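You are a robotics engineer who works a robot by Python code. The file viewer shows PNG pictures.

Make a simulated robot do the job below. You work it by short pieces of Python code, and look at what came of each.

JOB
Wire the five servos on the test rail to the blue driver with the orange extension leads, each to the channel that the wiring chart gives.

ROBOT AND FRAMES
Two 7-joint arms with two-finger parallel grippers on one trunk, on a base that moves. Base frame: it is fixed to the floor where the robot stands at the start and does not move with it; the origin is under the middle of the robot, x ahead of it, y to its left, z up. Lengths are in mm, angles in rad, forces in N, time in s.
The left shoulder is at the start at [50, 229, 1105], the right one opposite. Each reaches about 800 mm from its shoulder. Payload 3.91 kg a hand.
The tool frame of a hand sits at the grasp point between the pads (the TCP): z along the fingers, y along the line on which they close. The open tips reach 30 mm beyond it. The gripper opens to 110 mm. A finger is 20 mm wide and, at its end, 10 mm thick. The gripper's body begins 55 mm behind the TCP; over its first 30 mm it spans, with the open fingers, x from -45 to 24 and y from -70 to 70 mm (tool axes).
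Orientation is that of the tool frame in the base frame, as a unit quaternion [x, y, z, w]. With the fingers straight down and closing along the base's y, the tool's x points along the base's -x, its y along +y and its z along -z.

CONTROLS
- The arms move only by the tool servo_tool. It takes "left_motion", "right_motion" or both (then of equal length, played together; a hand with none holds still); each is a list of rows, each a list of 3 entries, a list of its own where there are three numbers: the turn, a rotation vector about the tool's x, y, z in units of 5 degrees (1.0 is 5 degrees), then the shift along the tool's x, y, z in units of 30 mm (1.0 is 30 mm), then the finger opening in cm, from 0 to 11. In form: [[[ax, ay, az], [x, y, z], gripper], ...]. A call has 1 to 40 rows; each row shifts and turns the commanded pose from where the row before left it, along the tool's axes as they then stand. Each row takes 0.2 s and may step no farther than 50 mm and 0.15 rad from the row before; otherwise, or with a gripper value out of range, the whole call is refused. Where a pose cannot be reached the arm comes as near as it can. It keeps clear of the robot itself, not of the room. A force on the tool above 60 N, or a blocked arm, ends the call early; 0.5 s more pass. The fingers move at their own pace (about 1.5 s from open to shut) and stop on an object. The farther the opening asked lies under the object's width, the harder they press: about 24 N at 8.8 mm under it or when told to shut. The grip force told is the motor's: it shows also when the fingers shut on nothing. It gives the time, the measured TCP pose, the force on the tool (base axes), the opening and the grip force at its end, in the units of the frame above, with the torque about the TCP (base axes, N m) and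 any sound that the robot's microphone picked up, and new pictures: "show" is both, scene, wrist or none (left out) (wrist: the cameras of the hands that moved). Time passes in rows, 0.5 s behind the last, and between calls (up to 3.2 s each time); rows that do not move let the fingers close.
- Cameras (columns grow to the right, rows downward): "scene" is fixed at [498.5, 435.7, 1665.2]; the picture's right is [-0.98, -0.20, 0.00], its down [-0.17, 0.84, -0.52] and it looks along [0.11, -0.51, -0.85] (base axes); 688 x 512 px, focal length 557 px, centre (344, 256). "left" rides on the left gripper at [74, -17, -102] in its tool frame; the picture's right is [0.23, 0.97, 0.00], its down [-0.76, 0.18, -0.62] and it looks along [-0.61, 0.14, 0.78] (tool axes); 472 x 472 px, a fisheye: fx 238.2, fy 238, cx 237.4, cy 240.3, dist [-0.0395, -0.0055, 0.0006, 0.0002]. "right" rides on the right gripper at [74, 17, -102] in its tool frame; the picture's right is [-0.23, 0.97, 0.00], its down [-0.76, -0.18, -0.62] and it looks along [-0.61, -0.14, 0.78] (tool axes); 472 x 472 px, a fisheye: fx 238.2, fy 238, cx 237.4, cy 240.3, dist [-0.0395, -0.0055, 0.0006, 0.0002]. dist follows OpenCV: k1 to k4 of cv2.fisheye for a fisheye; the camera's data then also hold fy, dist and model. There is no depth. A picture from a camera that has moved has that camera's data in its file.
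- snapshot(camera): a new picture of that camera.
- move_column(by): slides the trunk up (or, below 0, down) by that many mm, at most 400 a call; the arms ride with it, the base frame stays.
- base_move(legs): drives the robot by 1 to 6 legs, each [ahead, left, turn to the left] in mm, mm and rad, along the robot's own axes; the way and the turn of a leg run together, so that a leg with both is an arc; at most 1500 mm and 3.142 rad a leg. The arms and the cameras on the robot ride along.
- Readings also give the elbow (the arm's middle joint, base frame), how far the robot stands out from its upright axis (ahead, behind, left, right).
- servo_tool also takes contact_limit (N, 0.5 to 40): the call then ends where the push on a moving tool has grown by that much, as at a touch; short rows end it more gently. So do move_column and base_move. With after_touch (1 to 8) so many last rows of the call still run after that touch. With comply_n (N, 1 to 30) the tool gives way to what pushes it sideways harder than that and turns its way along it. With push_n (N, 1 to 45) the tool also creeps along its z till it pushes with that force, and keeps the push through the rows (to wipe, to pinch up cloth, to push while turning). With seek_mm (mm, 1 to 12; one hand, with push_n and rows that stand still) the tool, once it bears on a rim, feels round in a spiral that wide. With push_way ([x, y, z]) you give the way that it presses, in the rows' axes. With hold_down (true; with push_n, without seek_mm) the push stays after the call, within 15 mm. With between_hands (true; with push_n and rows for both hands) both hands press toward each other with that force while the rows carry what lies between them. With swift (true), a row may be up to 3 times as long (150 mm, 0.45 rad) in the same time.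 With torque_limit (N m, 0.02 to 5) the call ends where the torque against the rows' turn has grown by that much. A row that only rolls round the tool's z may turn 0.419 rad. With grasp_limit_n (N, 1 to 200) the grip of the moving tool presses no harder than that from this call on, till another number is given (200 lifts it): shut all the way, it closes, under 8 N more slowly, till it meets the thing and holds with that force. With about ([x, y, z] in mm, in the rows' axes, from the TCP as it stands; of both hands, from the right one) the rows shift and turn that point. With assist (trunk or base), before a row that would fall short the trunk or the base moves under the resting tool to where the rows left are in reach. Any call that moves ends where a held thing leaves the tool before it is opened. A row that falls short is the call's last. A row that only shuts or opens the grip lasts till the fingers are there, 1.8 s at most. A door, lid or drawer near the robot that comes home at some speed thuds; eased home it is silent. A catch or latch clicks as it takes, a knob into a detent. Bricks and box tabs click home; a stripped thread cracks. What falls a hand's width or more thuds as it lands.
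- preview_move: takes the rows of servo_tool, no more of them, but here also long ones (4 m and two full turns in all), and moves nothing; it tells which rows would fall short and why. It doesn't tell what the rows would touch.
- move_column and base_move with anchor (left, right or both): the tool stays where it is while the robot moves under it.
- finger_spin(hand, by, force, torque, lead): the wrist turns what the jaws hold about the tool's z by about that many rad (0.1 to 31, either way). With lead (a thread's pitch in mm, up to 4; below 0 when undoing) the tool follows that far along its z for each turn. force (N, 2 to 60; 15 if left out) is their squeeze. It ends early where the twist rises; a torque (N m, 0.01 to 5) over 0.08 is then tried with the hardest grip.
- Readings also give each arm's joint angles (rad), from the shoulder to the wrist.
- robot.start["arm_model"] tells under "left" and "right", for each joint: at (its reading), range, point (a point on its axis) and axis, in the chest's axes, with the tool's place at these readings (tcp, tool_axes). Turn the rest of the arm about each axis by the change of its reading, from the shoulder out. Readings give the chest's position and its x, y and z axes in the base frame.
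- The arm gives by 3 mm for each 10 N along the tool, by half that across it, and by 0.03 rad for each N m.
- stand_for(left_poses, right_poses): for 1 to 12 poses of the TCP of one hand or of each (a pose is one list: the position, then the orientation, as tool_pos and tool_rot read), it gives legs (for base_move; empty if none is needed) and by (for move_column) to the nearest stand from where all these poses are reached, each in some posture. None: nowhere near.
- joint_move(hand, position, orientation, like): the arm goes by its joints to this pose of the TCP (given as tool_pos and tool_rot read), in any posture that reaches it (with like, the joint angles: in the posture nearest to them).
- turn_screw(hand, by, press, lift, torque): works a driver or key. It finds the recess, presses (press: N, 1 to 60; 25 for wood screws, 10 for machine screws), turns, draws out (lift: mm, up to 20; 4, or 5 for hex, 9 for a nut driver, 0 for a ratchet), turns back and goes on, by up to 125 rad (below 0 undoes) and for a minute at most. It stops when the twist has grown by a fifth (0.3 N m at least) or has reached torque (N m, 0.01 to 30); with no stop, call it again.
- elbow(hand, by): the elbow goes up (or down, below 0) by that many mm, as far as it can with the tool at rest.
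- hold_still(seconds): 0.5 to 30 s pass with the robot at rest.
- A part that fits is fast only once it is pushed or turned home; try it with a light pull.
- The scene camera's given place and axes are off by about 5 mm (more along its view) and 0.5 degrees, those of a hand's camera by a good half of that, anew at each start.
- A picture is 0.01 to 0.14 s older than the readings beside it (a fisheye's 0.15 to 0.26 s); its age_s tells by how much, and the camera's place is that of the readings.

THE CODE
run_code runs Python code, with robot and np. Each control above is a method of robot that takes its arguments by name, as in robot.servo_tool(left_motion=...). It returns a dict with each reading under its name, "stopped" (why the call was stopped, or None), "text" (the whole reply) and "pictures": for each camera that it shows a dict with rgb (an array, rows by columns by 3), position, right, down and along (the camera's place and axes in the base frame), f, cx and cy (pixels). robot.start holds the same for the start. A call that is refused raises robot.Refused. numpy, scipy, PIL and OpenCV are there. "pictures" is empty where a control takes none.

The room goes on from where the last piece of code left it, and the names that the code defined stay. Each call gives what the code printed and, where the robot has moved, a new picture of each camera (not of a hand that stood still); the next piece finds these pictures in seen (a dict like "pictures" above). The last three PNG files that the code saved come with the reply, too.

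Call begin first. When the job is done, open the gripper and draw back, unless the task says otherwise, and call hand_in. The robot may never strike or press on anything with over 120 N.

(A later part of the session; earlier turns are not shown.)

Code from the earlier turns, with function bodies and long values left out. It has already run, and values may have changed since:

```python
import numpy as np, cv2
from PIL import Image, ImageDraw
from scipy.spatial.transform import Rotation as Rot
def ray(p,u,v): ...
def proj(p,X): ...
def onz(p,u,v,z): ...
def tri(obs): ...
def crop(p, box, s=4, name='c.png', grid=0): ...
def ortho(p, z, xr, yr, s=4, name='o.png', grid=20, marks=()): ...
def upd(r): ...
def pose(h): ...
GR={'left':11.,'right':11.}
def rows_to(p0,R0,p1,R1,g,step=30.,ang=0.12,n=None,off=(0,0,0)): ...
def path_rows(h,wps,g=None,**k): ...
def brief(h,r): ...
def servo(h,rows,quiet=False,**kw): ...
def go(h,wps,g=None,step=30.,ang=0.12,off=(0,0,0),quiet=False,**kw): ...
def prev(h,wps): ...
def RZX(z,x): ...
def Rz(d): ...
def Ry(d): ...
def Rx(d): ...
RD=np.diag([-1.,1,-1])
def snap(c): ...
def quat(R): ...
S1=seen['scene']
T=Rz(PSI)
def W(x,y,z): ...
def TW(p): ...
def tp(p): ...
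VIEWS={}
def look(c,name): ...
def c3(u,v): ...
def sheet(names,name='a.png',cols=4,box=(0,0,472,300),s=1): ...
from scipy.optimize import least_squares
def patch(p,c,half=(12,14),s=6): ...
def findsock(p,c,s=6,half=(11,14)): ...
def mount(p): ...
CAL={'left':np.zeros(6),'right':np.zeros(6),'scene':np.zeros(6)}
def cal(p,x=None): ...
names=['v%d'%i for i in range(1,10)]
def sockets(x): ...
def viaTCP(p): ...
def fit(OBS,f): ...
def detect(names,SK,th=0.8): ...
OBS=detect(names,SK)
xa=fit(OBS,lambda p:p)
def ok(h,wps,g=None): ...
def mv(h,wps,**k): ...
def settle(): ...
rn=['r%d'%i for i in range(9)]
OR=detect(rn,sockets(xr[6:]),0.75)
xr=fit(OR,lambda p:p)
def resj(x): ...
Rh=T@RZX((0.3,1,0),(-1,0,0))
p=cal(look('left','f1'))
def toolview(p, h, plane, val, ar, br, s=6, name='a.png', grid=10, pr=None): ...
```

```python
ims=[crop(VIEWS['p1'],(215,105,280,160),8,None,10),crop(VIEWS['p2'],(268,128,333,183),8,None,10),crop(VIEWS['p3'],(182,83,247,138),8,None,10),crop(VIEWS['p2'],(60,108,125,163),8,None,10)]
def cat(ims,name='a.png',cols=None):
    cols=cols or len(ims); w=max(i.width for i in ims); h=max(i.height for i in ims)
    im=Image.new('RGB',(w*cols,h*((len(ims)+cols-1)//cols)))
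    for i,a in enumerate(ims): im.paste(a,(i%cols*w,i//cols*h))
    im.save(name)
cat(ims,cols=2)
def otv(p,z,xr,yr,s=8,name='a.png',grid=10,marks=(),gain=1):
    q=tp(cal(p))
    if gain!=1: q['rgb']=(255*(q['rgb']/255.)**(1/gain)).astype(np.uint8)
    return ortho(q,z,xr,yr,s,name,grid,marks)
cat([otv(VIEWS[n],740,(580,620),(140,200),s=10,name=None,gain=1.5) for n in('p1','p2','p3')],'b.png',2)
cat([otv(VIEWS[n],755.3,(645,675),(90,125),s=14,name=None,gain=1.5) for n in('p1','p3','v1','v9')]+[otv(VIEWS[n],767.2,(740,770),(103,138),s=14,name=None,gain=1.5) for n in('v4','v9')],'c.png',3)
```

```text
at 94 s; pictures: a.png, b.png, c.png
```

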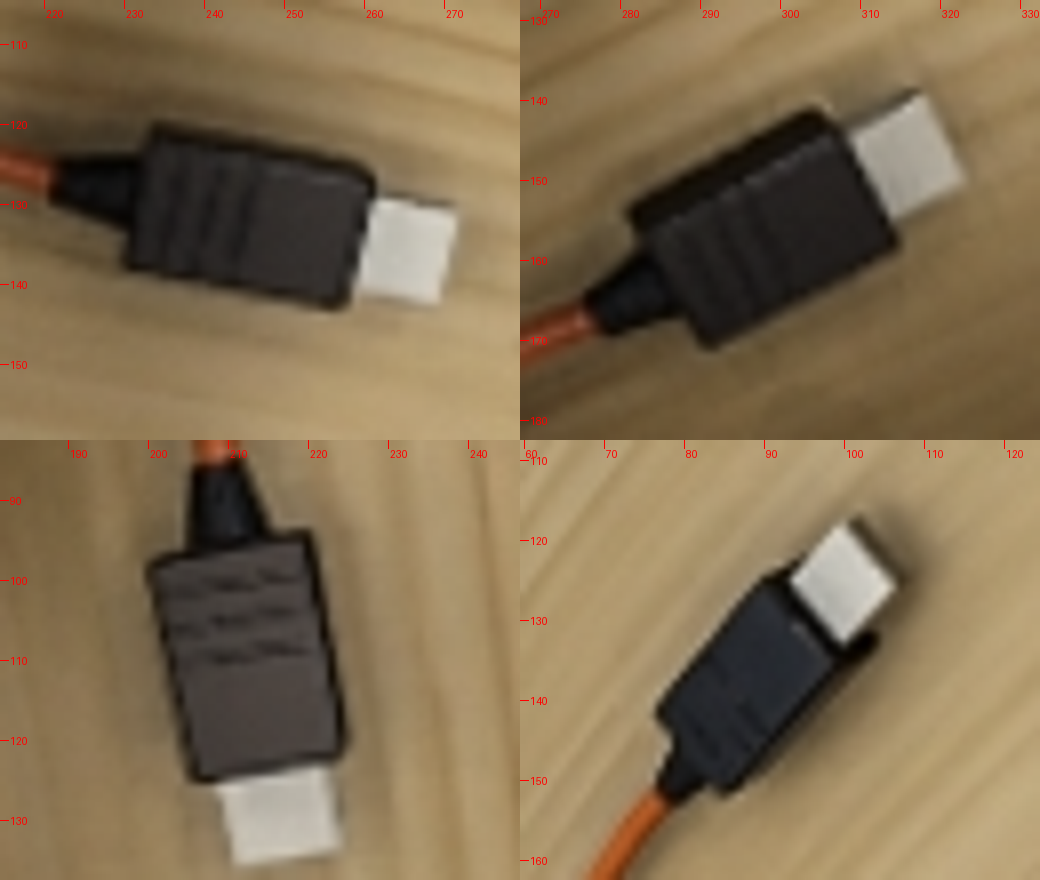

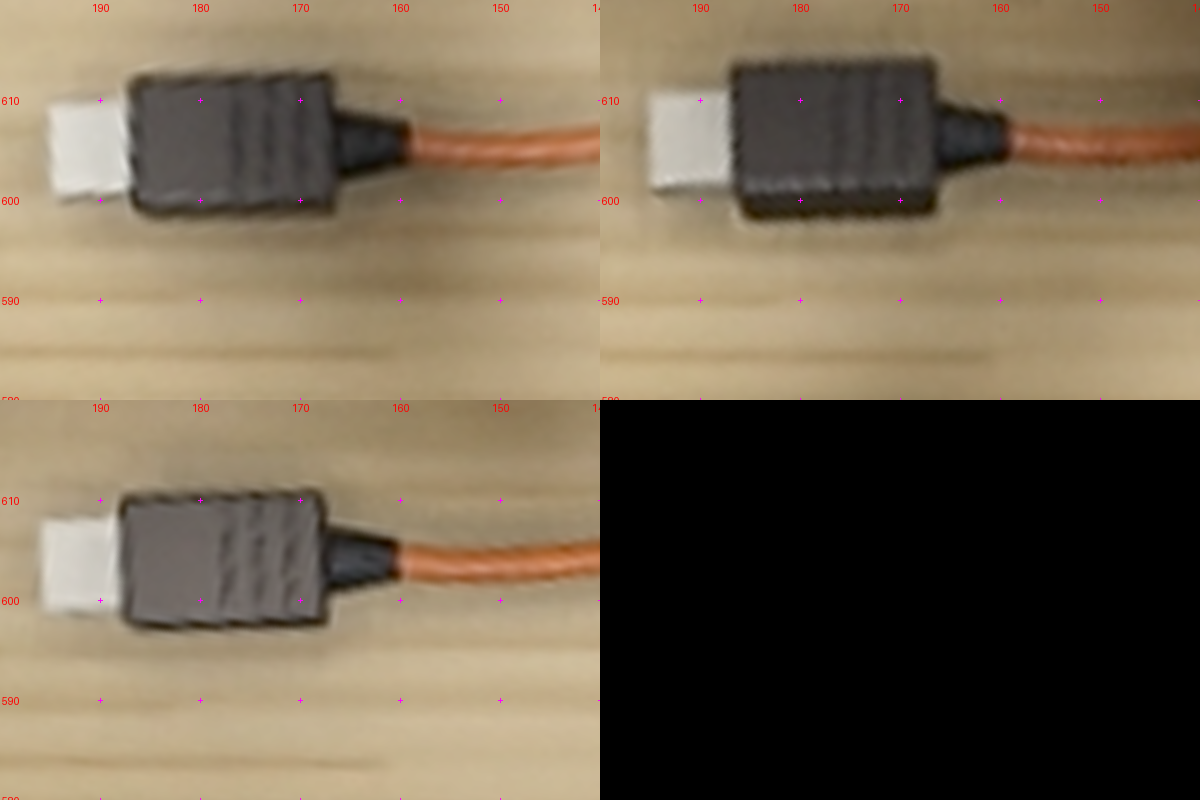

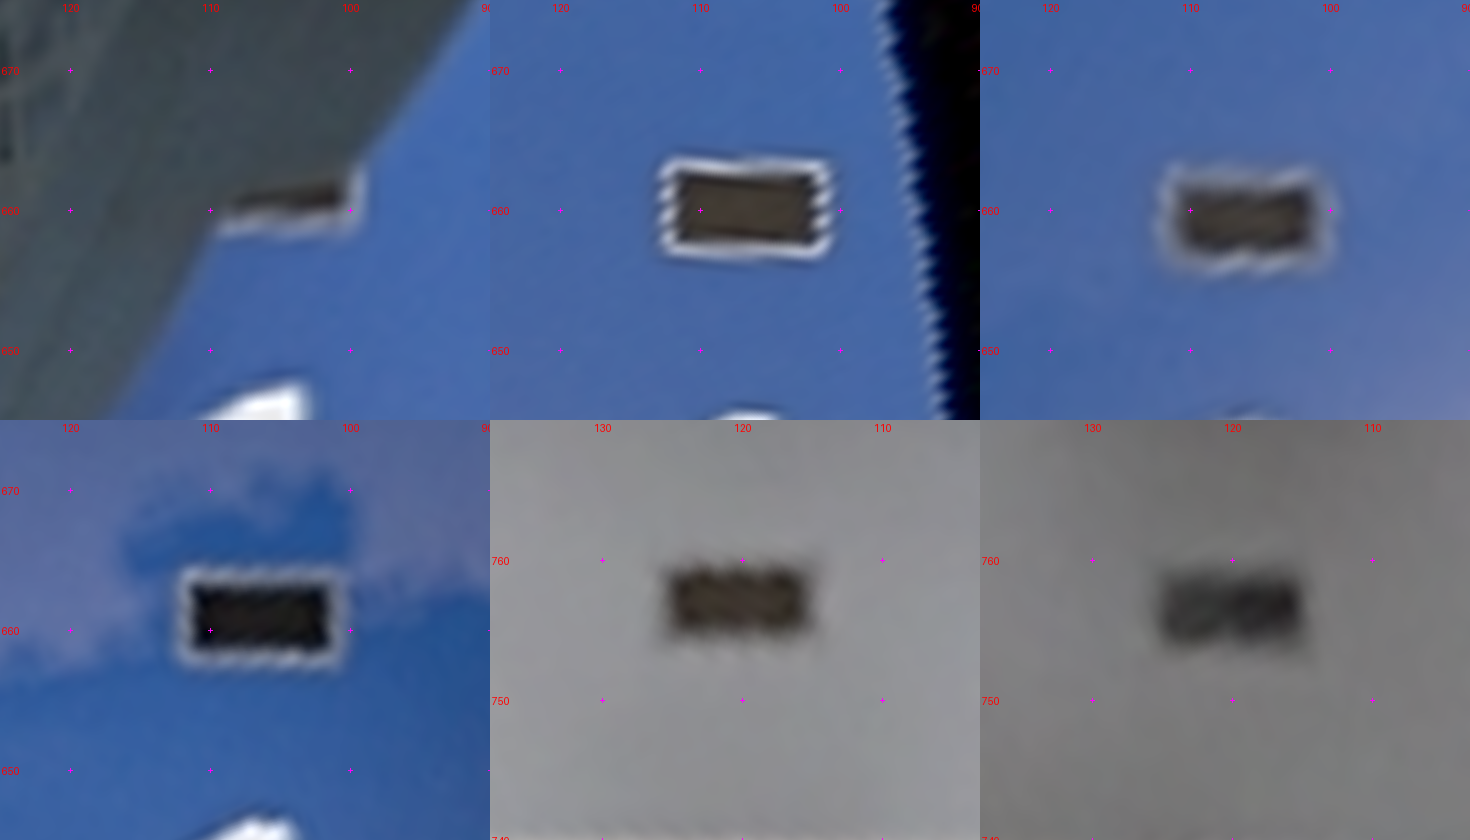

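```python
for h,xy,R in(('left',(560,250),T@Rz(30)@RD),('right',(560,-260),T@RD)):
    mv(h,[(W(*xy,860),R),(W(*xy,785),R)],g=1.0,quiet=True)
    r=go(h,[(W(*xy,755),R)],step=1.5,contact_limit=3)
    print(r['text'].split('\n')[0:3]); r=settle(); brief(h,r); print('tip z',pose(h)[0][2]-30)
    go(h,[(W(*xy,900),R)],quiet=True)
```

```text
left t 99.0 pos [596.4, 146.6, 770.7] F [-0.2, 0.5, 0.2] w 10.1 gf 0.1 stop: stopped in row 13 (left hand): the force on the tool changed by as much as was asked; the commanded pose now lies on the row's line, as far along as the tool got 
   err [ 1.24 -1.32 15.7 ] deg [ 0.17 -0.32  0.14] q [1.18, 1.126, -1.682, 2.18, -1.993, 1.299, -1.487] elb [501.9, 418.6, 1048.3]
['time_s: 99.0', 'left_tool_pos: [596.4, 146.6, 770.7]', 'left_tool_rot: [-0.174, 0.985, 0.001, 0.003]']
left t 99.5 pos [596.4, 146.6, 770.7] F [0.0, 0.6, 0.0] w 10.1 gf 0.1 stop: None 
tip z 740.7
right t 106.6 pos [506.3, -353.7, 769.5] F [0.2, 0.0, 0.4] w 9.5 gf 0.1 stop: stopped in row 13 (right hand): the force on the tool changed by as much as was asked; the commanded pose now lies on the row's line, as far along as the tool got 
   err [ 0.57  0.48 14.5 ] deg [-0.23  0.02  0.  ] q [0.93, 1.14, -1.395, 2.173, -2.026, 1.389, -2.091] elb [304.9, -566.1, 1022.2]
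['time_s: 106.6', 'left_tool_pos: [594.2, 149.2, 899.8]', 'left_tool_rot: [-0.173, 0.985, 0.002, 0.0]']
right t 107.1 pos [506.4, -353.7, 769.5] F [0.1, 0.2, -0.2] w 9.5 gf 0.1 stop: None 
tip z 739.5
at 109 s; pictures: scene, right, left
```

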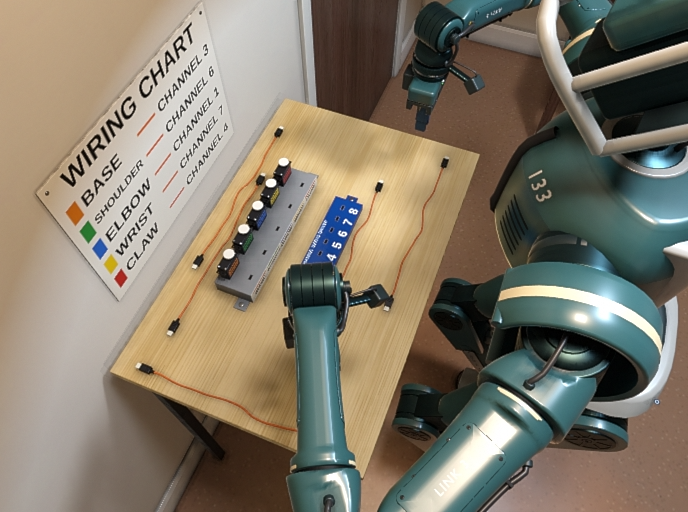

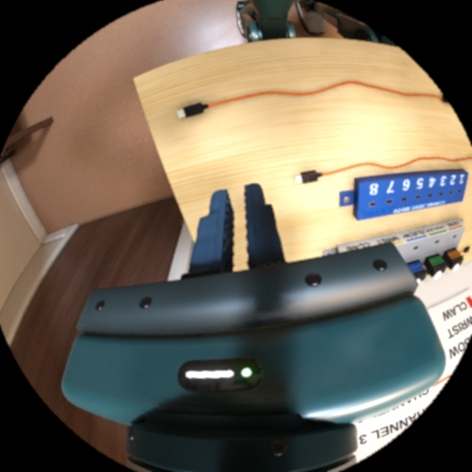

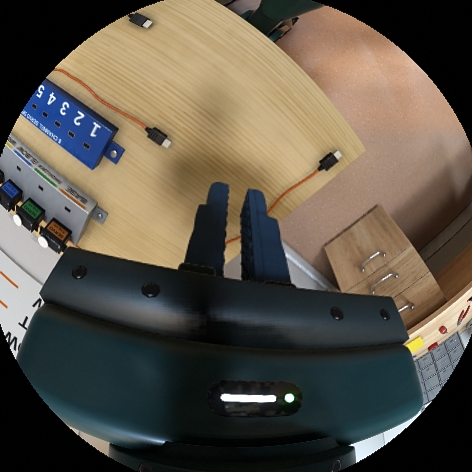

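```python
MO={}
for h,ns in(('left',names+['p1','p2','p3']),('right',rn)):
    ms=[mount(VIEWS[n]) for n in ns]
    MO[h]=(np.mean([m[0] for m in ms],0), Rot.from_matrix([m[1] for m in ms]).mean().as_matrix())
    print(h,MO[h][0],np.std([m[0] for m in ms],0),np.std([Rot.from_matrix(m[1]@MO[h][1].T).as_rotvec()*1000 for m in ms],0)); print(MO[h][1].T)
def toolcam(h,rgb=None,x=None):
    p=dict(VIEWS['v3' if h=='left' else 'r1']); p['position']=MO[h][0]; p['right'],p['down'],p['along']=MO[h][1].T
    if rgb is not None: p['rgb']=rgb
    return cal(p,x)
def fing(h,rgb,w,box,s=8,x=None):
    c=toolcam(h,rgb,x); g=(255*(rgb/255.)**(1/1.6)).astype(np.uint8); im=crop(g,box,s,None,10); d=ImageDraw.Draw(im)
    for sg in(-1,1):
        for a,b in(((10,0,-40),(10,0,30)),((10,0,30),(-10,0,30)),((-10,0,30),(-10,0,-40)),((10,0,30),(10,8,30))):
            pts=np.linspace(a,b,12); pts[:,1]=sg*(pts[:,1]+w/2)
            uv=(proj(c,pts)-box[:2]+.5)*s; d.line([tuple(q) for q in uv],fill=(255,255,0))
    return im
cat([fing('left',VIEWS['v3']['rgb'],110,(100,155,170,225),6),fing('left',VIEWS['v3']['rgb'],110,(290,190,360,260),6),fing('left',seen['left']['rgb'],10.1,(200,170,270,240),6),
     fing('right',VIEWS['r4']['rgb'],110,(115,190,185,260),6),fing('right',VIEWS['r8']['rgb'],110,(300,155,370,225),6),fing('right',seen['right']['rgb'],9.5,(200,170,270,240),6)],cols=3)
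```

```text
left [  75.12  -16.81 -100.08] [0.85 1.08 0.69] [1.63 1.17 1.26]
[[ 0.23  0.97 -0.  ]
 [-0.76  0.18 -0.62]
 [-0.61  0.14  0.78]]
right [  71.96   16.38 -102.5 ] [1.01 1.24 0.81] [1.28 1.78 0.6 ]
[[-0.23  0.97 -0.  ]
 [-0.76 -0.18 -0.62]
 [-0.61 -0.14  0.78]]
at 109 s; pictures: a.png
```

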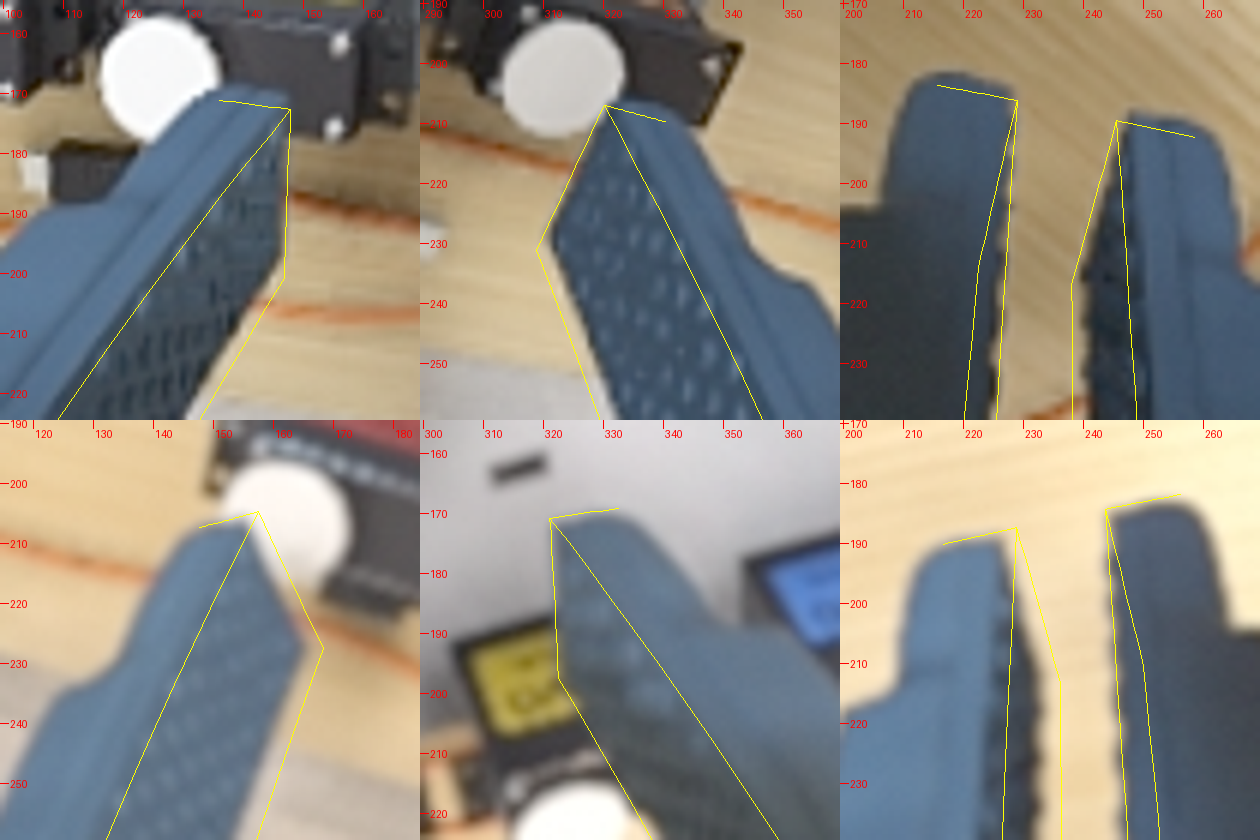

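```python
FT={'left':proj(toolcam('left'),(0,0,30))+(0.8,-2.0),'right':proj(toolcam('right'),(0,0,30))+(-1.4,0.7)}
def fit2(h,O,x0):
    def res(x):
        S=sockets(x[6:])@T.T; cams={n:cal(VIEWS[n],x[:6]) for n in set(o[0] for o in O)}
        return np.concatenate([proj(cams[n],S[k])-uv for n,k,uv in O]+[np.tile(proj(toolcam(h,None,x[:6]),(0,0,30))-FT[h],25)])
    s=least_squares(res,x0,loss='soft_l1',f_scale=1); e=res(s.x); print(h,e[:-50].std(),e[-2:],s.x); return s.x
xa2=fit2('left',OBS,xa); xr2=fit2('right',OR,xr)
CAL['left']=xa2[:6]; CAL['right']=xr2[:6]; SKH={'left':sockets(xa2[6:]),'right':sockets(xr2[6:])}
print(toolcam('left')['position'],toolcam('right')['position'])
# scene calibration
SKm=(SKH['left']+SKH['right'])/2
S1['cam']='scene'; VIEWS['s1']=S1
OS=[]
for k,c in enumerate(SKm):
    f=findsock(S1,c,half=(16,20))
    if f: print(k,f[1].round(2),f[2]-c[:2]); OS.append((k,f[0]))
```

```text
left 0.4635888308709781 [-0.05  0.04] [  0.99   4.75   5.12   6.49  -0.99   6.84 659.83   4.17 756.71  29.15   6.34 755.36   3.68 768.06  58.27   6.36]
right 0.6098323649066344 [ 0.09 -0.03] [ -0.93  -1.71  -3.16 -19.33   3.5    0.17 663.4    4.14 756.61  29.03   3.99 758.14   3.65 769.84  58.04   3.68]
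[ 68.62 -14.27 -99.04] [  75.39   16.22 -103.91]
0 0.92 [ 3.28 -3.97]
1 0.9 [ 3.35 -3.88]
2 0.92 [ 3.43 -3.81]
3 0.92 [ 3.44 -3.76]
4 0.89 [ 3.56 -4.01]
5 0.92 [ 3.68 -3.9 ]
6 0.9 [ 3.9  -3.84]
7 0.89 [ 4.18 -3.78]
8 0.97 [ 2.94 -3.32]
9 0.98 [ 3.15 -3.37]
10 0.97 [ 3.57 -3.31]
11 0.97 [ 3.89 -3.29]
12 0.97 [ 4.14 -3.1 ]
at 109 s; pictures: none, as the robot has not moved
```

```python
s=least_squares(lambda x: np.r_[np.concatenate([proj(cal(S1,x),W(*SKm[k]))-uv for k,uv in OS])/0.2, x[:3]/5, x[3:]/8],np.zeros(6)); CAL['scene']=s.x; print(s.x,s.fun[:-6].std()*.2)
cat([crop(VIEWS['v6'],(120,170,472,300),4,None,20),crop(VIEWS['r5'],(30,150,400,290),4,None,20)],'a.png',1)
otv(S1,745,(430,950),(-380,380),s=1.8,name='b.png',grid=50);
```

```text
[ 0.42  3.53 -3.3  -0.79  1.36  4.48] 0.045555454406748186
at 109 s; pictures: a.png, b.png
```

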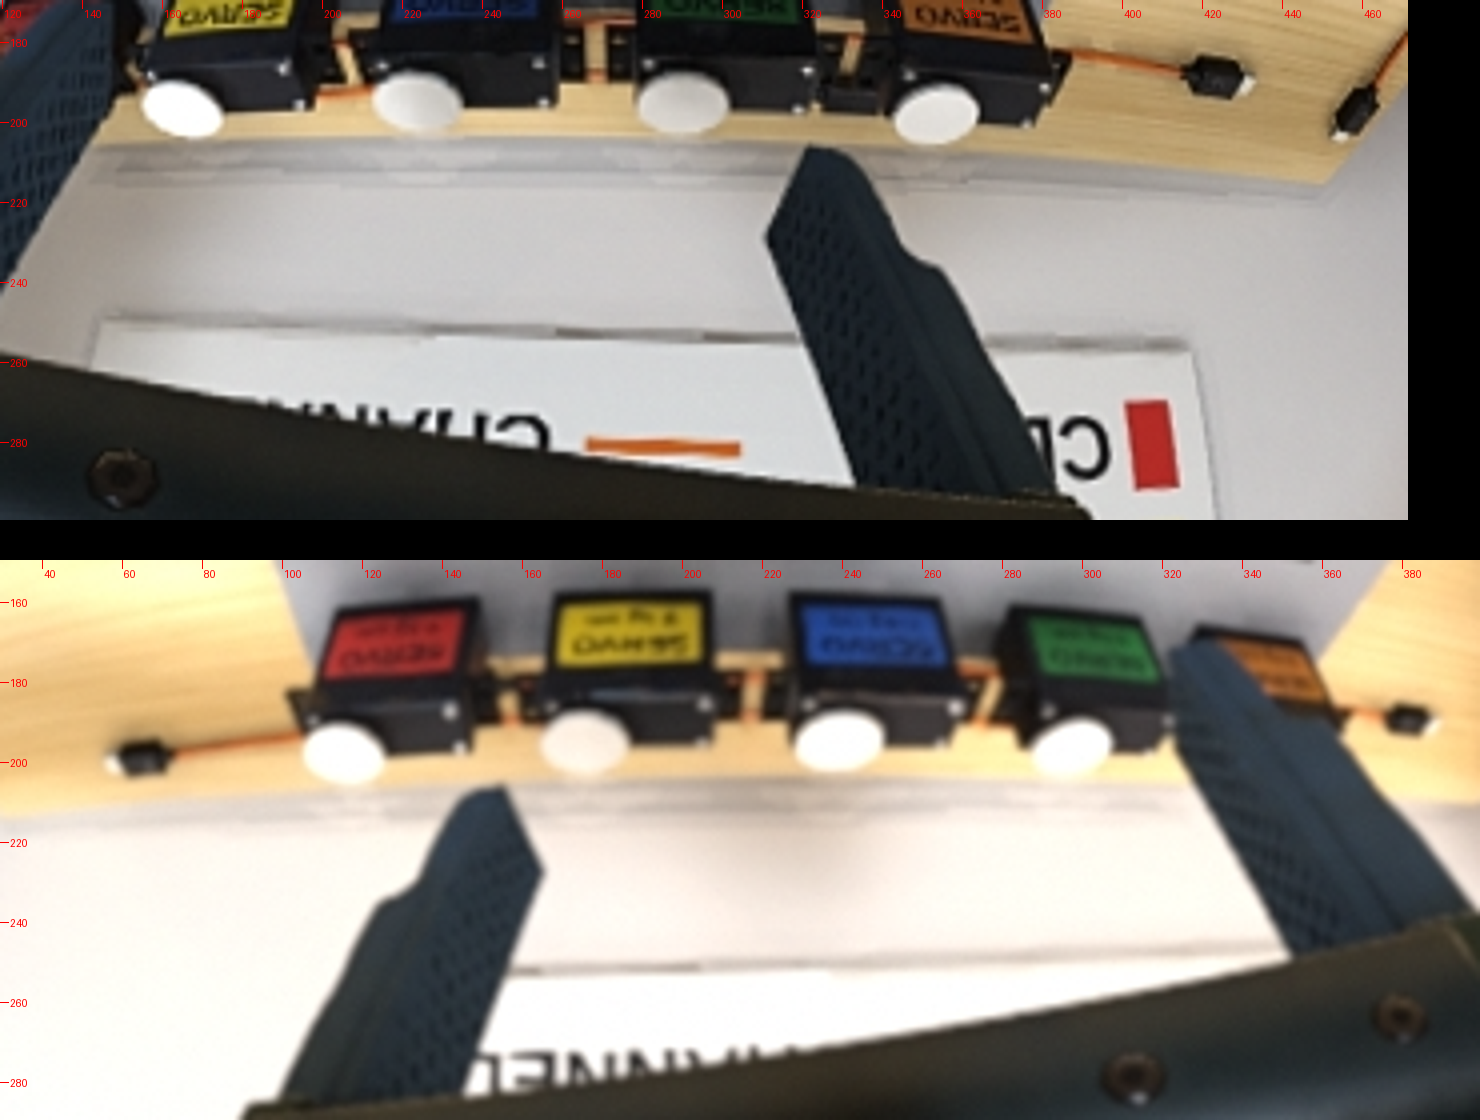

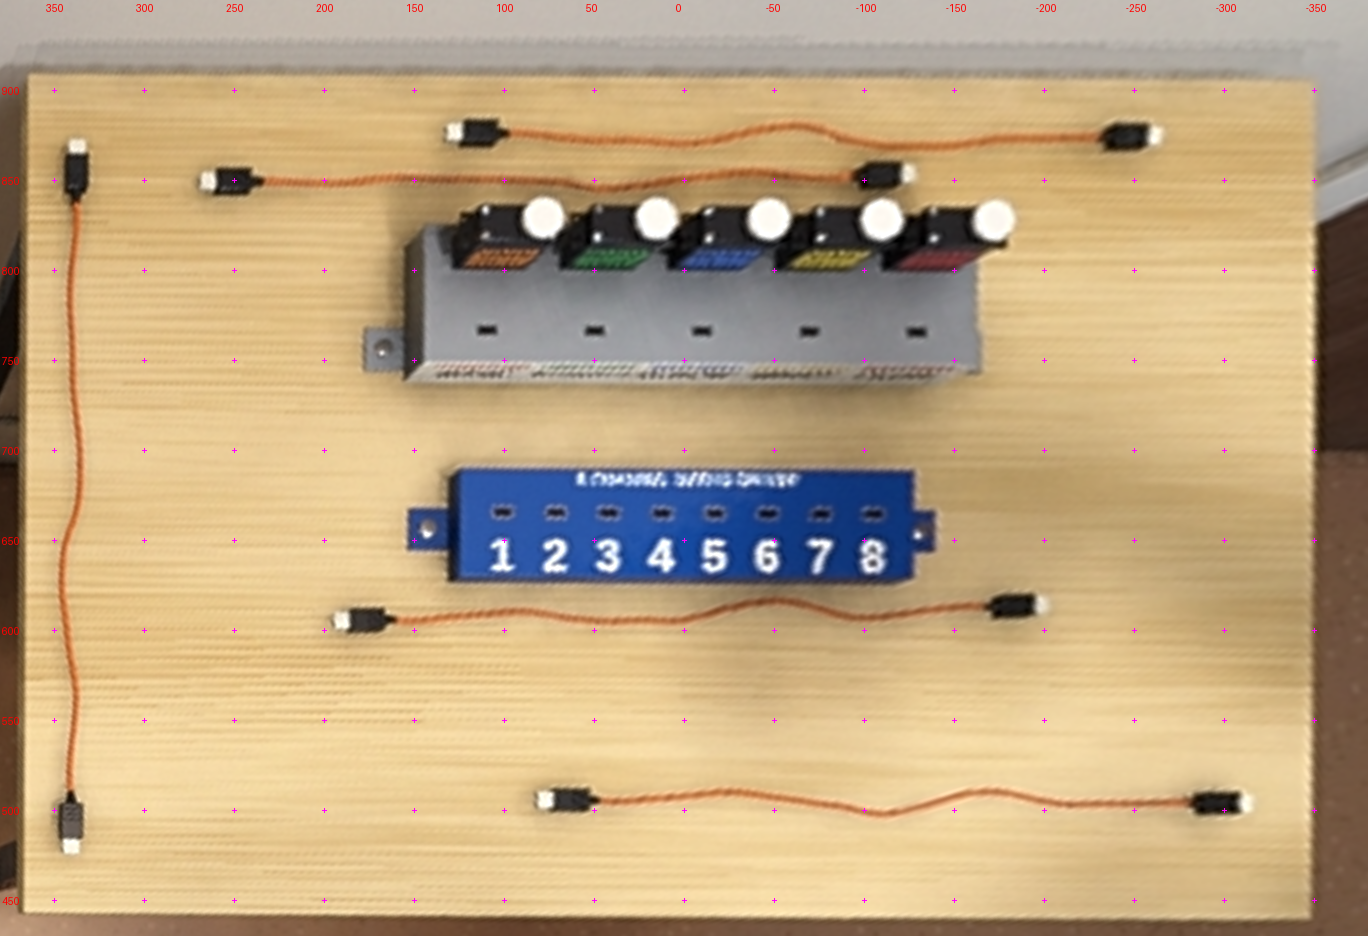

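```python
cS=cal(S1); c6=cal(VIEWS['v6']); c5=cal(VIEWS['r5'])
for o in ([(cS,118.5,300.5),(c6,417.5,257)],[(cS,233,133),(c6,145.5,249.5)],[(cS,229,254),(c6,353.5,198)],[(cS,283.5,162),(c5,115.5,198)]):
    X,e=tri(o); print(TW(X),e)
```

```text
[929.2  263.72 810.06] [1.48, 1.48]
[ 930.46 -160.13  804.84] [0.65, 0.65]
[797.91 109.96 809.99] [0.01, 0.01]
[ 796.35 -121.59  812.15] [0.7, 0.7]
at 109 s; pictures: none, as the robot has not moved
```

```python
lib4=r'''
from scipy.optimize import minimize
ZT=740.0
DIM=dict(L=20.,Wd=13.,H=7.5,sl=8.,sw=9.,sh=4.,bl=7.)
def box(a0,a1,w,h,w0=None,h0=None):
    w0=w0 or w; h0=h0 or h
    return np.array([(a0,sy*w0/2,sz*h0/2) for sy in(-1,1) for sz in(-1,1)]+[(a1,sy*w/2,sz*h/2) for sy in(-1,1) for sz in(-1,1)],float)
def parts(D=None):
    D=D or DIM
    return dict(body=box(-D['L'],0,D['Wd'],D['H']),shell=box(0,D['sl'],D['sw'],D['sh']),boot=box(-D['L']-D['bl'],-D['L'],6,5,4,3.5))
def softpoly(uv,U,V,bl=0.7):
    h=cv2.convexHull(uv.astype(np.float32),returnPoints=False)[:,0]; q=uv[h]; c=q.mean(0); m=np.full(U.shape,1e9)
    for a,b in zip(q,np.roll(q,-1,0)):
        n=np.array([b[1]-a[1],a[0]-b[0]]); n/=max(np.linalg.norm(n),1e-9)
        if n@(c-a)<0: n=-n
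        m=np.minimum(m,(U-a[0])*n[0]+(V-a[1])*n[1])
    return 1/(1+np.exp(np.clip(-m/(bl*.5),-30,30)))
def masks(c,P,R,U,V,D=None,bl=0.7):
    pt=parts(D); m={k:softpoly(proj(c,v@R.T+P),U,V,bl) for k,v in pt.items()}
    front=(R.T@(c['position']-P))[0]>0
    dark=np.maximum(m['body'],m['boot']); sh=m['shell']
    if front: dark=dark*(1-sh)
    else: sh=sh*(1-dark)
    return dark,sh
def roi(c,P,R,pad=5):
    uv=proj(c,np.concatenate(list(parts().values()))@R.T+P); a=np.maximum(np.floor(uv.min(0)-pad).astype(int),0); b=np.minimum(np.ceil(uv.max(0)+pad).astype(int),[c['rgb'].shape[1]-1,c['rgb'].shape[0]-1])
    U,V=np.meshgrid(np.arange(a[0],b[0]+1),np.arange(a[1],b[1]+1)); return U,V,c['rgb'][V,U].astype(float)
def plugres(c,P,R,ro,D=None):
    U,V,I=ro; d,s=masks(c,P,R,U,V,D,{'left':.6,'right':1.0,'scene':.7}[c['cam']]); b=np.clip(1-d-s,0,1)
    u=(U-U.mean())/20; v=(V-V.mean())/20
    A=np.stack([d,s,b,b*u,b*v],-1).reshape(-1,5); y=I.reshape(-1,3)
    co=np.linalg.lstsq(A,y,rcond=None)[0]; return (A@co-y).ravel()
def flat(x,y,phi,D=None): return W(x,y,ZT+(D or DIM)['H']/2), T@Rz(phi)
def fitflat(c,x,y,phi,search=6):
    best=None; ro=roi(c,*flat(x,y,phi),pad=12)
    if search:
        for dx in np.arange(-search,search+.1,3):
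            for dy in np.arange(-search,search+.1,3):
                e=(plugres(c,*flat(x+dx,y+dy,phi),ro)**2).sum()
                if best is None or e<best[0]: best=(e,x+dx,y+dy)
        x,y=best[1:]
    v=np.array([x,y,phi],float)
    for it in range(2):
        ro=roi(c,*flat(*v)); v=v+least_squares(lambda d:plugres(c,*flat(*(v+d-1)),ro),np.ones(3),diff_step=0.02,loss='soft_l1',f_scale=20).x-1
    return v
def drawplug(c,P,R,s=8,pad=14,gain=1.4,extra=()):
    uv=proj(c,np.concatenate(list(parts().values()))@R.T+P); m=(uv.min(0)+uv.max(0))/2; hw=int((uv.max(0)-uv.min(0)).max()/2+pad)
    bx=(int(m[0])-hw,int(m[1])-hw,int(m[0])+hw,int(m[1])+hw); s=max(2,int(460/(2*hw)))
    g=(255*(c['rgb']/255.)**(1/gain)).astype(np.uint8); im=crop(g,bx,s,None,10); d=ImageDraw.Draw(im)
    for k in('body','shell'):
        q=(proj(c,parts()[k]@R.T+P)-bx[:2]+.5)*s
        for i in range(8):
            for j in(1,2,4):
                if i<i^j: d.line([tuple(q[i]),tuple(q[i^j])],fill=(0,255,0) if (i&1 and (i^j)&1) else (0,120,0))
    for pts in extra:
        q=(proj(c,np.array(pts))-bx[:2]+.5)*s; d.line([tuple(a) for a in q],fill=(255,0,0))
    return im
'''
open('lib4.py','w').write(lib4); exec(lib4)
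cs=[cal(VIEWS[n]) for n in('p1','p2','p3','v9','v4')]
vs=[fitflat(c,605,187,90) for c in cs]; print(vs)
ros=[roi(c,*flat(*v)) for c,v in zip(cs,vs)]
keys=['L','Wd','H','sl','sw','sh']
def rr(x):
    D=dict(DIM); D.update(zip(keys,x[:6]))
    return np.concatenate([plugres(c,*flat(*(v+x[6+3*i:9+3*i]-1),D),ro,D) for i,(c,v,ro) in enumerate(zip(cs,vs,ros))])
s=least_squares(rr,np.r_[[DIM[k] for k in keys],np.ones(15)],diff_step=0.01,loss='soft_l1',f_scale=20); print(dict(zip(keys,s.x[:6].round(2))))
cat([drawplug(c,*flat(*v)) for c,v in zip(cs,vs)],cols=3)
```

```text
[array([605.22, 185.94,  90.64]), array([604.97, 185.54,  90.76]), array([603.72, 187.58,  91.  ]), array([604.13, 186.57,  91.76]), array([604.48, 186.64,  95.98])]
{'L': np.float64(21.13), 'Wd': np.float64(13.99), 'H': np.float64(5.72), 'sl': np.float64(7.95), 'sw': np.float64(8.31), 'sh': np.float64(1.11)}
at 109 s; pictures: a.png
```

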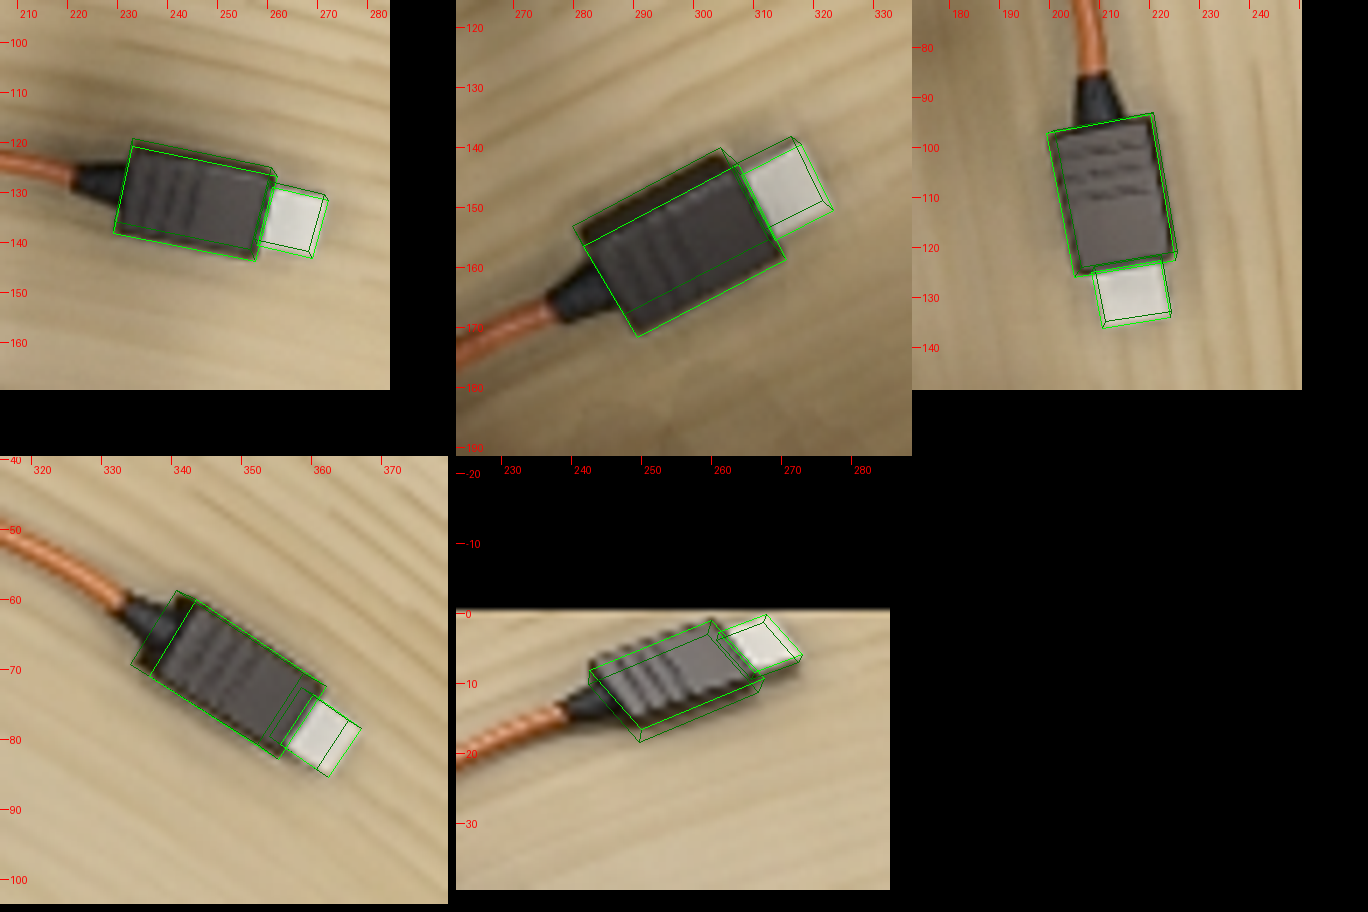

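```python
DIM.update(L=20.8,Wd=13.7,H=6.8,sl=8.,sw=8.6,sh=3.2)
def masks(c,P,R,U,V,D=None,bl=0.7):
    pt=parts(D); m={k:softpoly(proj(c,v@R.T+P),U,V,bl) for k,v in pt.items() if k!='shell'}
    loc=R.T@(c['position']-P); sh=softpoly(proj(c,pt['shell'][(1 if loc[2]>0 else 0)::2]@R.T+P),U,V,bl)
    dark=np.maximum(m['body'],m['boot'])
    if loc[0]>0: dark=dark*(1-sh)
    else: sh=sh*(1-dark)
    return dark,sh
def cam(h,name=None):
    p=snap(h); c=toolcam(h,p['rgb']); t,R=pose(h); q=dict(c)
    q['position']=t+R@c['position']
    for k in('right','down','along'): q[k]=R@c[k]
    q['tcp'],q['R']=t,R; q['given']=p; q.pop('raw'); q['raw']=None
    if name: VIEWS[name]=q
    return q
_cal=cal
def cal(p,x=None):
    if p.get('cal') and p.get('raw') is None: return p
    return _cal(p,x)
def scene():
    p=snap('scene'); p['cam']='scene'; return cal(p)
TH=38.
def grasp_pose(P,Rp,th=TH,lead=2.2,clear=0.6):
    t=np.radians(th); a,s,n=Rp.T
    R=RZX(np.cos(t)*a-np.sin(t)*n,np.sin(t)*a+np.cos(t)*n)
    C0=P+(-lead-20*np.sin(t))*a+(-DIM['H']/2+clear)*n
    return C0-R@np.array([-10,0,30.]),R
UP=np.array([0,0,1.])
mv('left',[(W(600,280,950),T@Rz(10)@RD)],quiet=True)
v=np.array([506,73,90.]); g,Rg=grasp_pose(*flat(*v))
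mv('right',[(W(520,-60,900),T@Rz(-60)@Ry(20)@RD),(g+UP*50,Rg)],g=3.0); settle()
c=cam('right'); v=fitflat(c,*v); print(v); drawplug(c,*flat(*v)).save('a.png')
```

```text
right t 114.2 pos [503.7, -47.4, 815.8] F [0.0, 0.0, 0.0] w 30.5 gf 0.0 stop: None 
   err [-1.65  0.97 -1.15] deg [ 0.07  0.33 -0.21] q [0.604, 0.628, -1.253, 2.199, -2.15, 0.848, -0.264] elb [357.0, -467.4, 900.1]
[505.09  72.34  89.4 ]
at 115 s; pictures: scene, right, left, a.png
```

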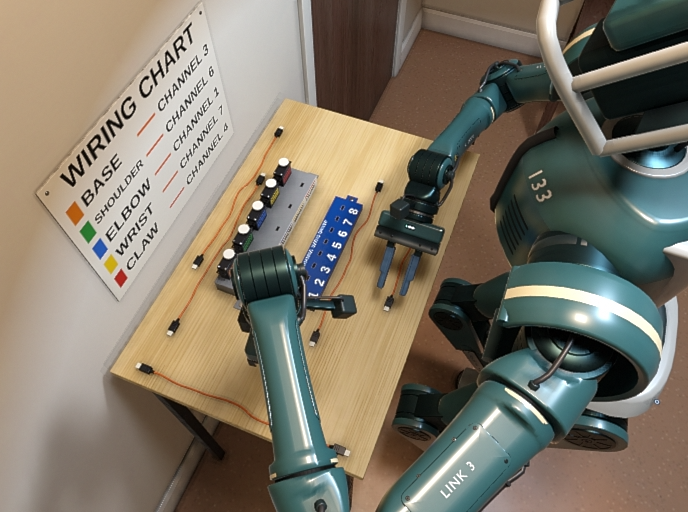

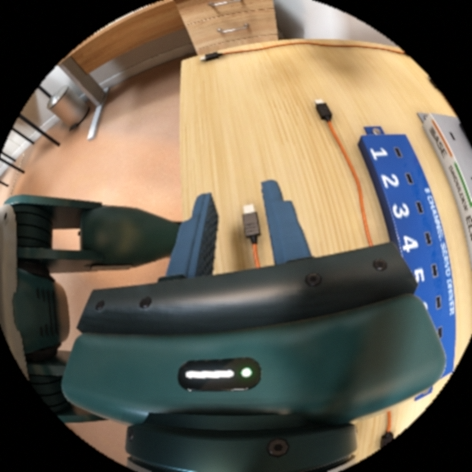

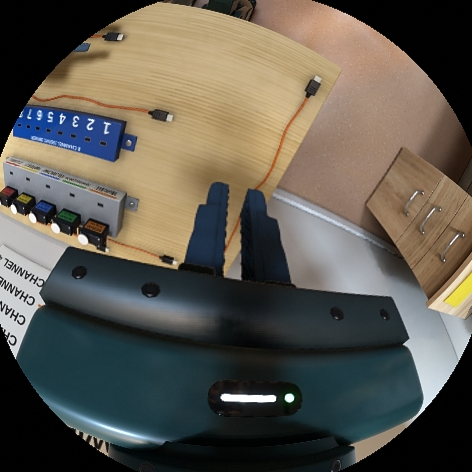

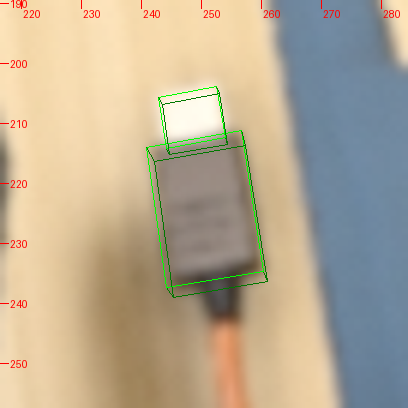

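```python
g,Rg=grasp_pose(*flat(*v))
mv('right',[(g+UP*10,Rg)],g=2.6,step=15); settle()
c=cam('right'); v=fitflat(c,*v,search=0); print(v); i1=drawplug(c,*flat(*v))
g,Rg=grasp_pose(*flat(*v))
go('right',[(g+UP*5,Rg)],step=5)
r=go('right',[(g-UP*4,Rg)],step=1,contact_limit=2.5); settle()
t,R=pose('right'); print('corner',TW(t+R@[-10,0,30]))
c=cam('right'); v2=fitflat(c,*v,search=0); print(v2); cat([i1,drawplug(c,*flat(*v2))])
```

```text
right t 115.7 pos [504.1, -48.4, 777.0] F [-0.4, 0.2, 0.4] w 25.4 gf 0.1 stop: None 
   err [0.09 0.4  0.05] deg [ 0.07 -0.   -0.04] q [0.546, 0.63, -1.286, 2.117, -2.176, 0.763, -0.342] elb [343.6, -463.7, 887.9]
[505.75  73.51  89.73]
right t 116.9 pos [506.9, -48.2, 771.6] F [0.7, 0.9, -0.1] w 25.4 gf 0.0 stop: None 
   err [ 1.86 -0.41 -0.35] deg [ 0.07 -0.07 -0.23] q [0.543, 0.625, -1.292, 2.1, -2.175, 0.752, -0.356] elb [342.3, -464.0, 887.3]
right t 119.2 pos [504.2, -46.9, 767.7] F [-0.4, 0.8, 0.4] w 25.4 gf 0.0 stop: stopped in row 9 (right hand): the force on the tool changed by as much as was asked; the commanded pose now lies on the row's line, as far along as the tool got 
   err [-0.84  0.89  4.75] deg [ 0.05  0.11 -0.22] q [0.532, 0.623, -1.297, 2.087, -2.178, 0.742, -0.365] elb [342.1, -464.2, 884.6]
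corner [504.76  59.71 741.34]
[505.49  74.4   90.58]
at 120 s; pictures: scene, right, a.png
```

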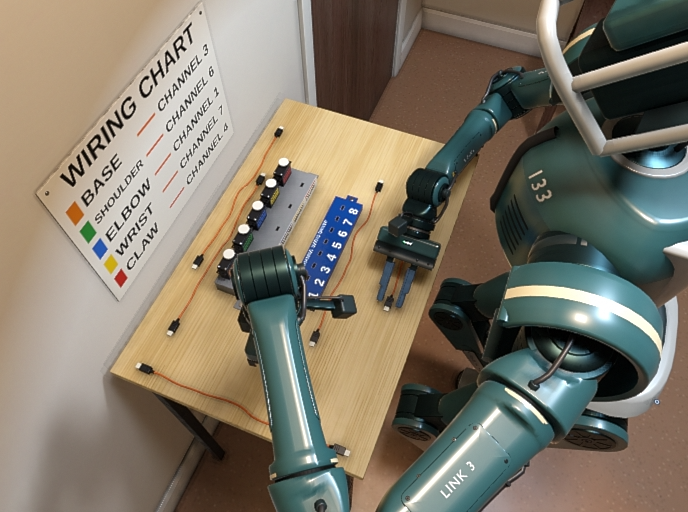

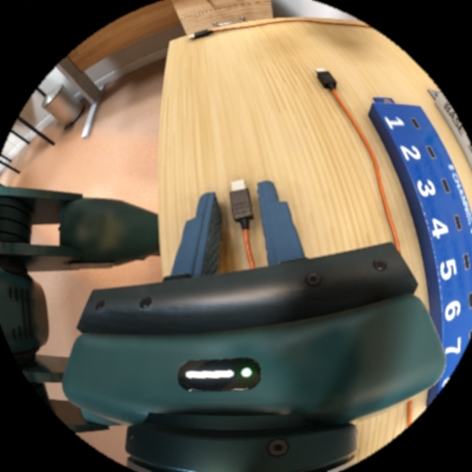

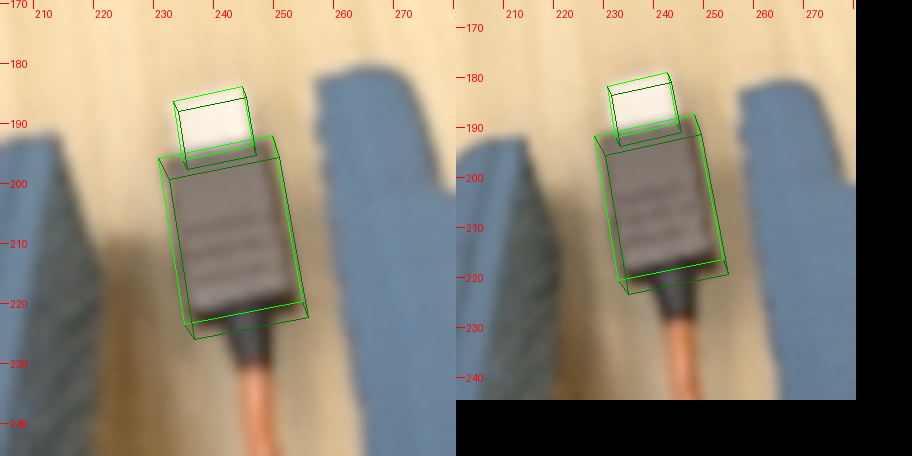

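```python
def rel(h,d=(0,0,0),dR=None,g=None,n=None,step=20,off=(0,0,0),**kw):
    # d in table axes; dR rotation in table axes about tool point off
    p,R=pose(h); R1=R if dR is None else T@dR@T.T@R; off=np.array(off,float)
    p1=p+R@off+W(*d)-R1@off
    return servo(h,rows_to(p,R,p1,R1,GR[h] if g is None else g,step=step,n=n,off=off),**kw)
def grip(h,g,**kw): return servo(h,[[[0,0,0],[0,0,0],g]]*2,**kw)
rel('right',(0.6,0,0.2)); r=grip('right',0.0); r=settle(); brief('right',r)
c=cam('right'); i1=drawplug(c,*flat(*v2))
t,R=pose('right'); P,Rp=flat(*v2); PT=R.T@(P-t); RT=R.T@Rp; print(PT)
rel('right',(0,0,25),step=8); r=settle(); brief('right',r)
c=cam('right'); t,R=pose('right'); cat([i1,drawplug(c,t+R@PT,R@RT)])
```

```text
right t 120.0 pos [504.2, -46.9, 767.7] F [-0.1, -0.5, 0.5] w 25.4 gf 0.1 stop: None 
right t 121.0 pos [506.1, -47.3, 766.5] F [0.4, -0.3, -0.4] w 11.9 gf 23.6 stop: None 
right t 121.5 pos [506.1, -47.3, 766.4] F [0.1, -0.3, 0.0] w 11.9 gf 23.9 stop: None 
[ 1.85 -1.27 39.53]
right t 122.7 pos [503.9, -46.9, 791.4] F [0.6, 0.0, -0.1] w 11.9 gf 23.9 stop: None 
right t 123.2 pos [503.9, -46.8, 791.2] F [0.2, -0.5, -0.2] w 11.9 gf 23.8 stop: None
at 123 s; pictures: scene, right, a.png
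```

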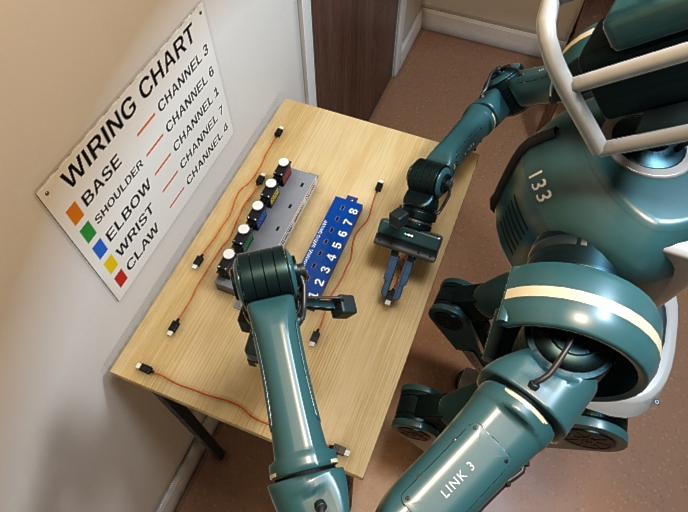

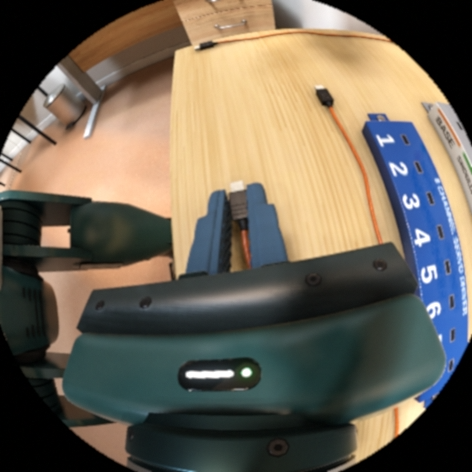

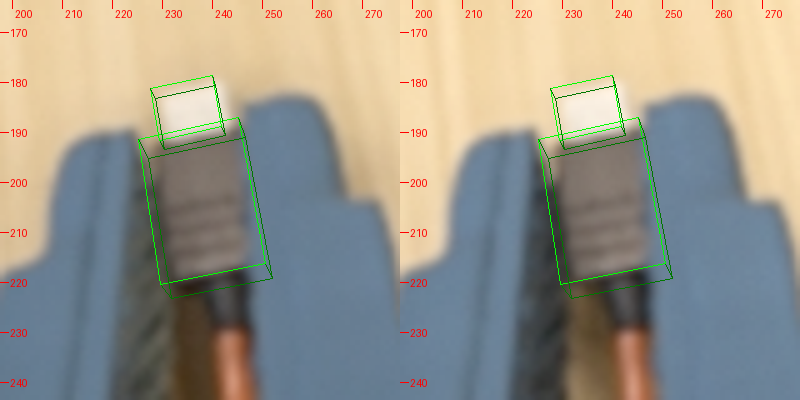

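```python
def fithand(h,c,PT,RT,free='a'):
    # slide the model along its own axis (and sideways) to match the tongue
    tc=toolcam(h,c['rgb']); ro=roi(tc,PT,RT)
    sh=parts()['shell'][1::2]; uv=proj(tc,np.r_[sh,[[-4,0,3]]]@RT.T+PT); a=uv.min(0); b=uv.max(0)
    U,V,I=ro; k=(U>a[0]-1)&(U<b[0]+1)&(V>a[1]-3)&(V<b[1]); ro=(U[k],V[k],I[k])
    s=least_squares(lambda d:plugres(tc,PT+RT@np.r_[d-1,0],RT,ro),np.ones(2),diff_step=0.02,loss='soft_l1',f_scale=20)
    return s.x-1
t0=np.radians(TH); RT=np.array([[np.sin(t0),0,np.cos(t0)],[0,0,0],[np.cos(t0),0,-np.sin(t0)]]); RT[:,1]=np.cross(RT[:,2],RT[:,0]); print(RT)
PTn=np.array([-10,0,30.])+RT@np.array([2.2+20*np.sin(t0),0,3.4-0.3]); print(PTn)
d=fithand('right',c,PTn,RT); print(d); PT=PTn+RT@np.r_[d,0]
RIN=T@Rz(-0.25)@np.array([[0,0,-1],[0,-1,0],[-1,0,0.]])
def ins_pose(S,hgt,PT,RT):
    # hgt: height of the tongue's tip above the socket face
    R=RIN@RT.T; return W(*S)+UP*(hgt+DIM['sl'])-R@PT,R
S=SKH['right'][12]; print(S)
gi,Ri=ins_pose(S,40,PT,RT)
t,R=pose('right')
w=[(t+UP*60,R),(W(620,-60,870),T@Rz(-45)@Ry(5)@RD),(gi+UP*20,Ri),(gi,Ri)]
mv('right',w,step=20,ang=0.08); settle()
c=cam('right'); t,R=pose('right'); drawplug(c,t+R@PT,R@RT,pad=50).save('a.png'); print(fithand('right',c,PT,RT))
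```

```text
[[ 0.62  0.    0.79]
 [ 0.   -1.    0.  ]
 [ 0.79  0.   -0.62]]
[ 1.38  0.   39.53]
[-0.79  0.24]
[ 757.71 -112.42  769.84]
right t 130.3 pos [707.8, -240.2, 849.2] F [-0.5, 0.0, -0.2] w 11.9 gf 23.9 stop: None 
   err [ 4.37 -1.06  0.15] deg [ 0.07  0.03 -0.06] q [1.34, 0.623, -1.663, 1.937, -2.496, 1.319, -1.662] elb [454.1, -484.3, 1046.8]
[ 0.14 -0.68]
at 131 s; pictures: scene, right, a.png
```

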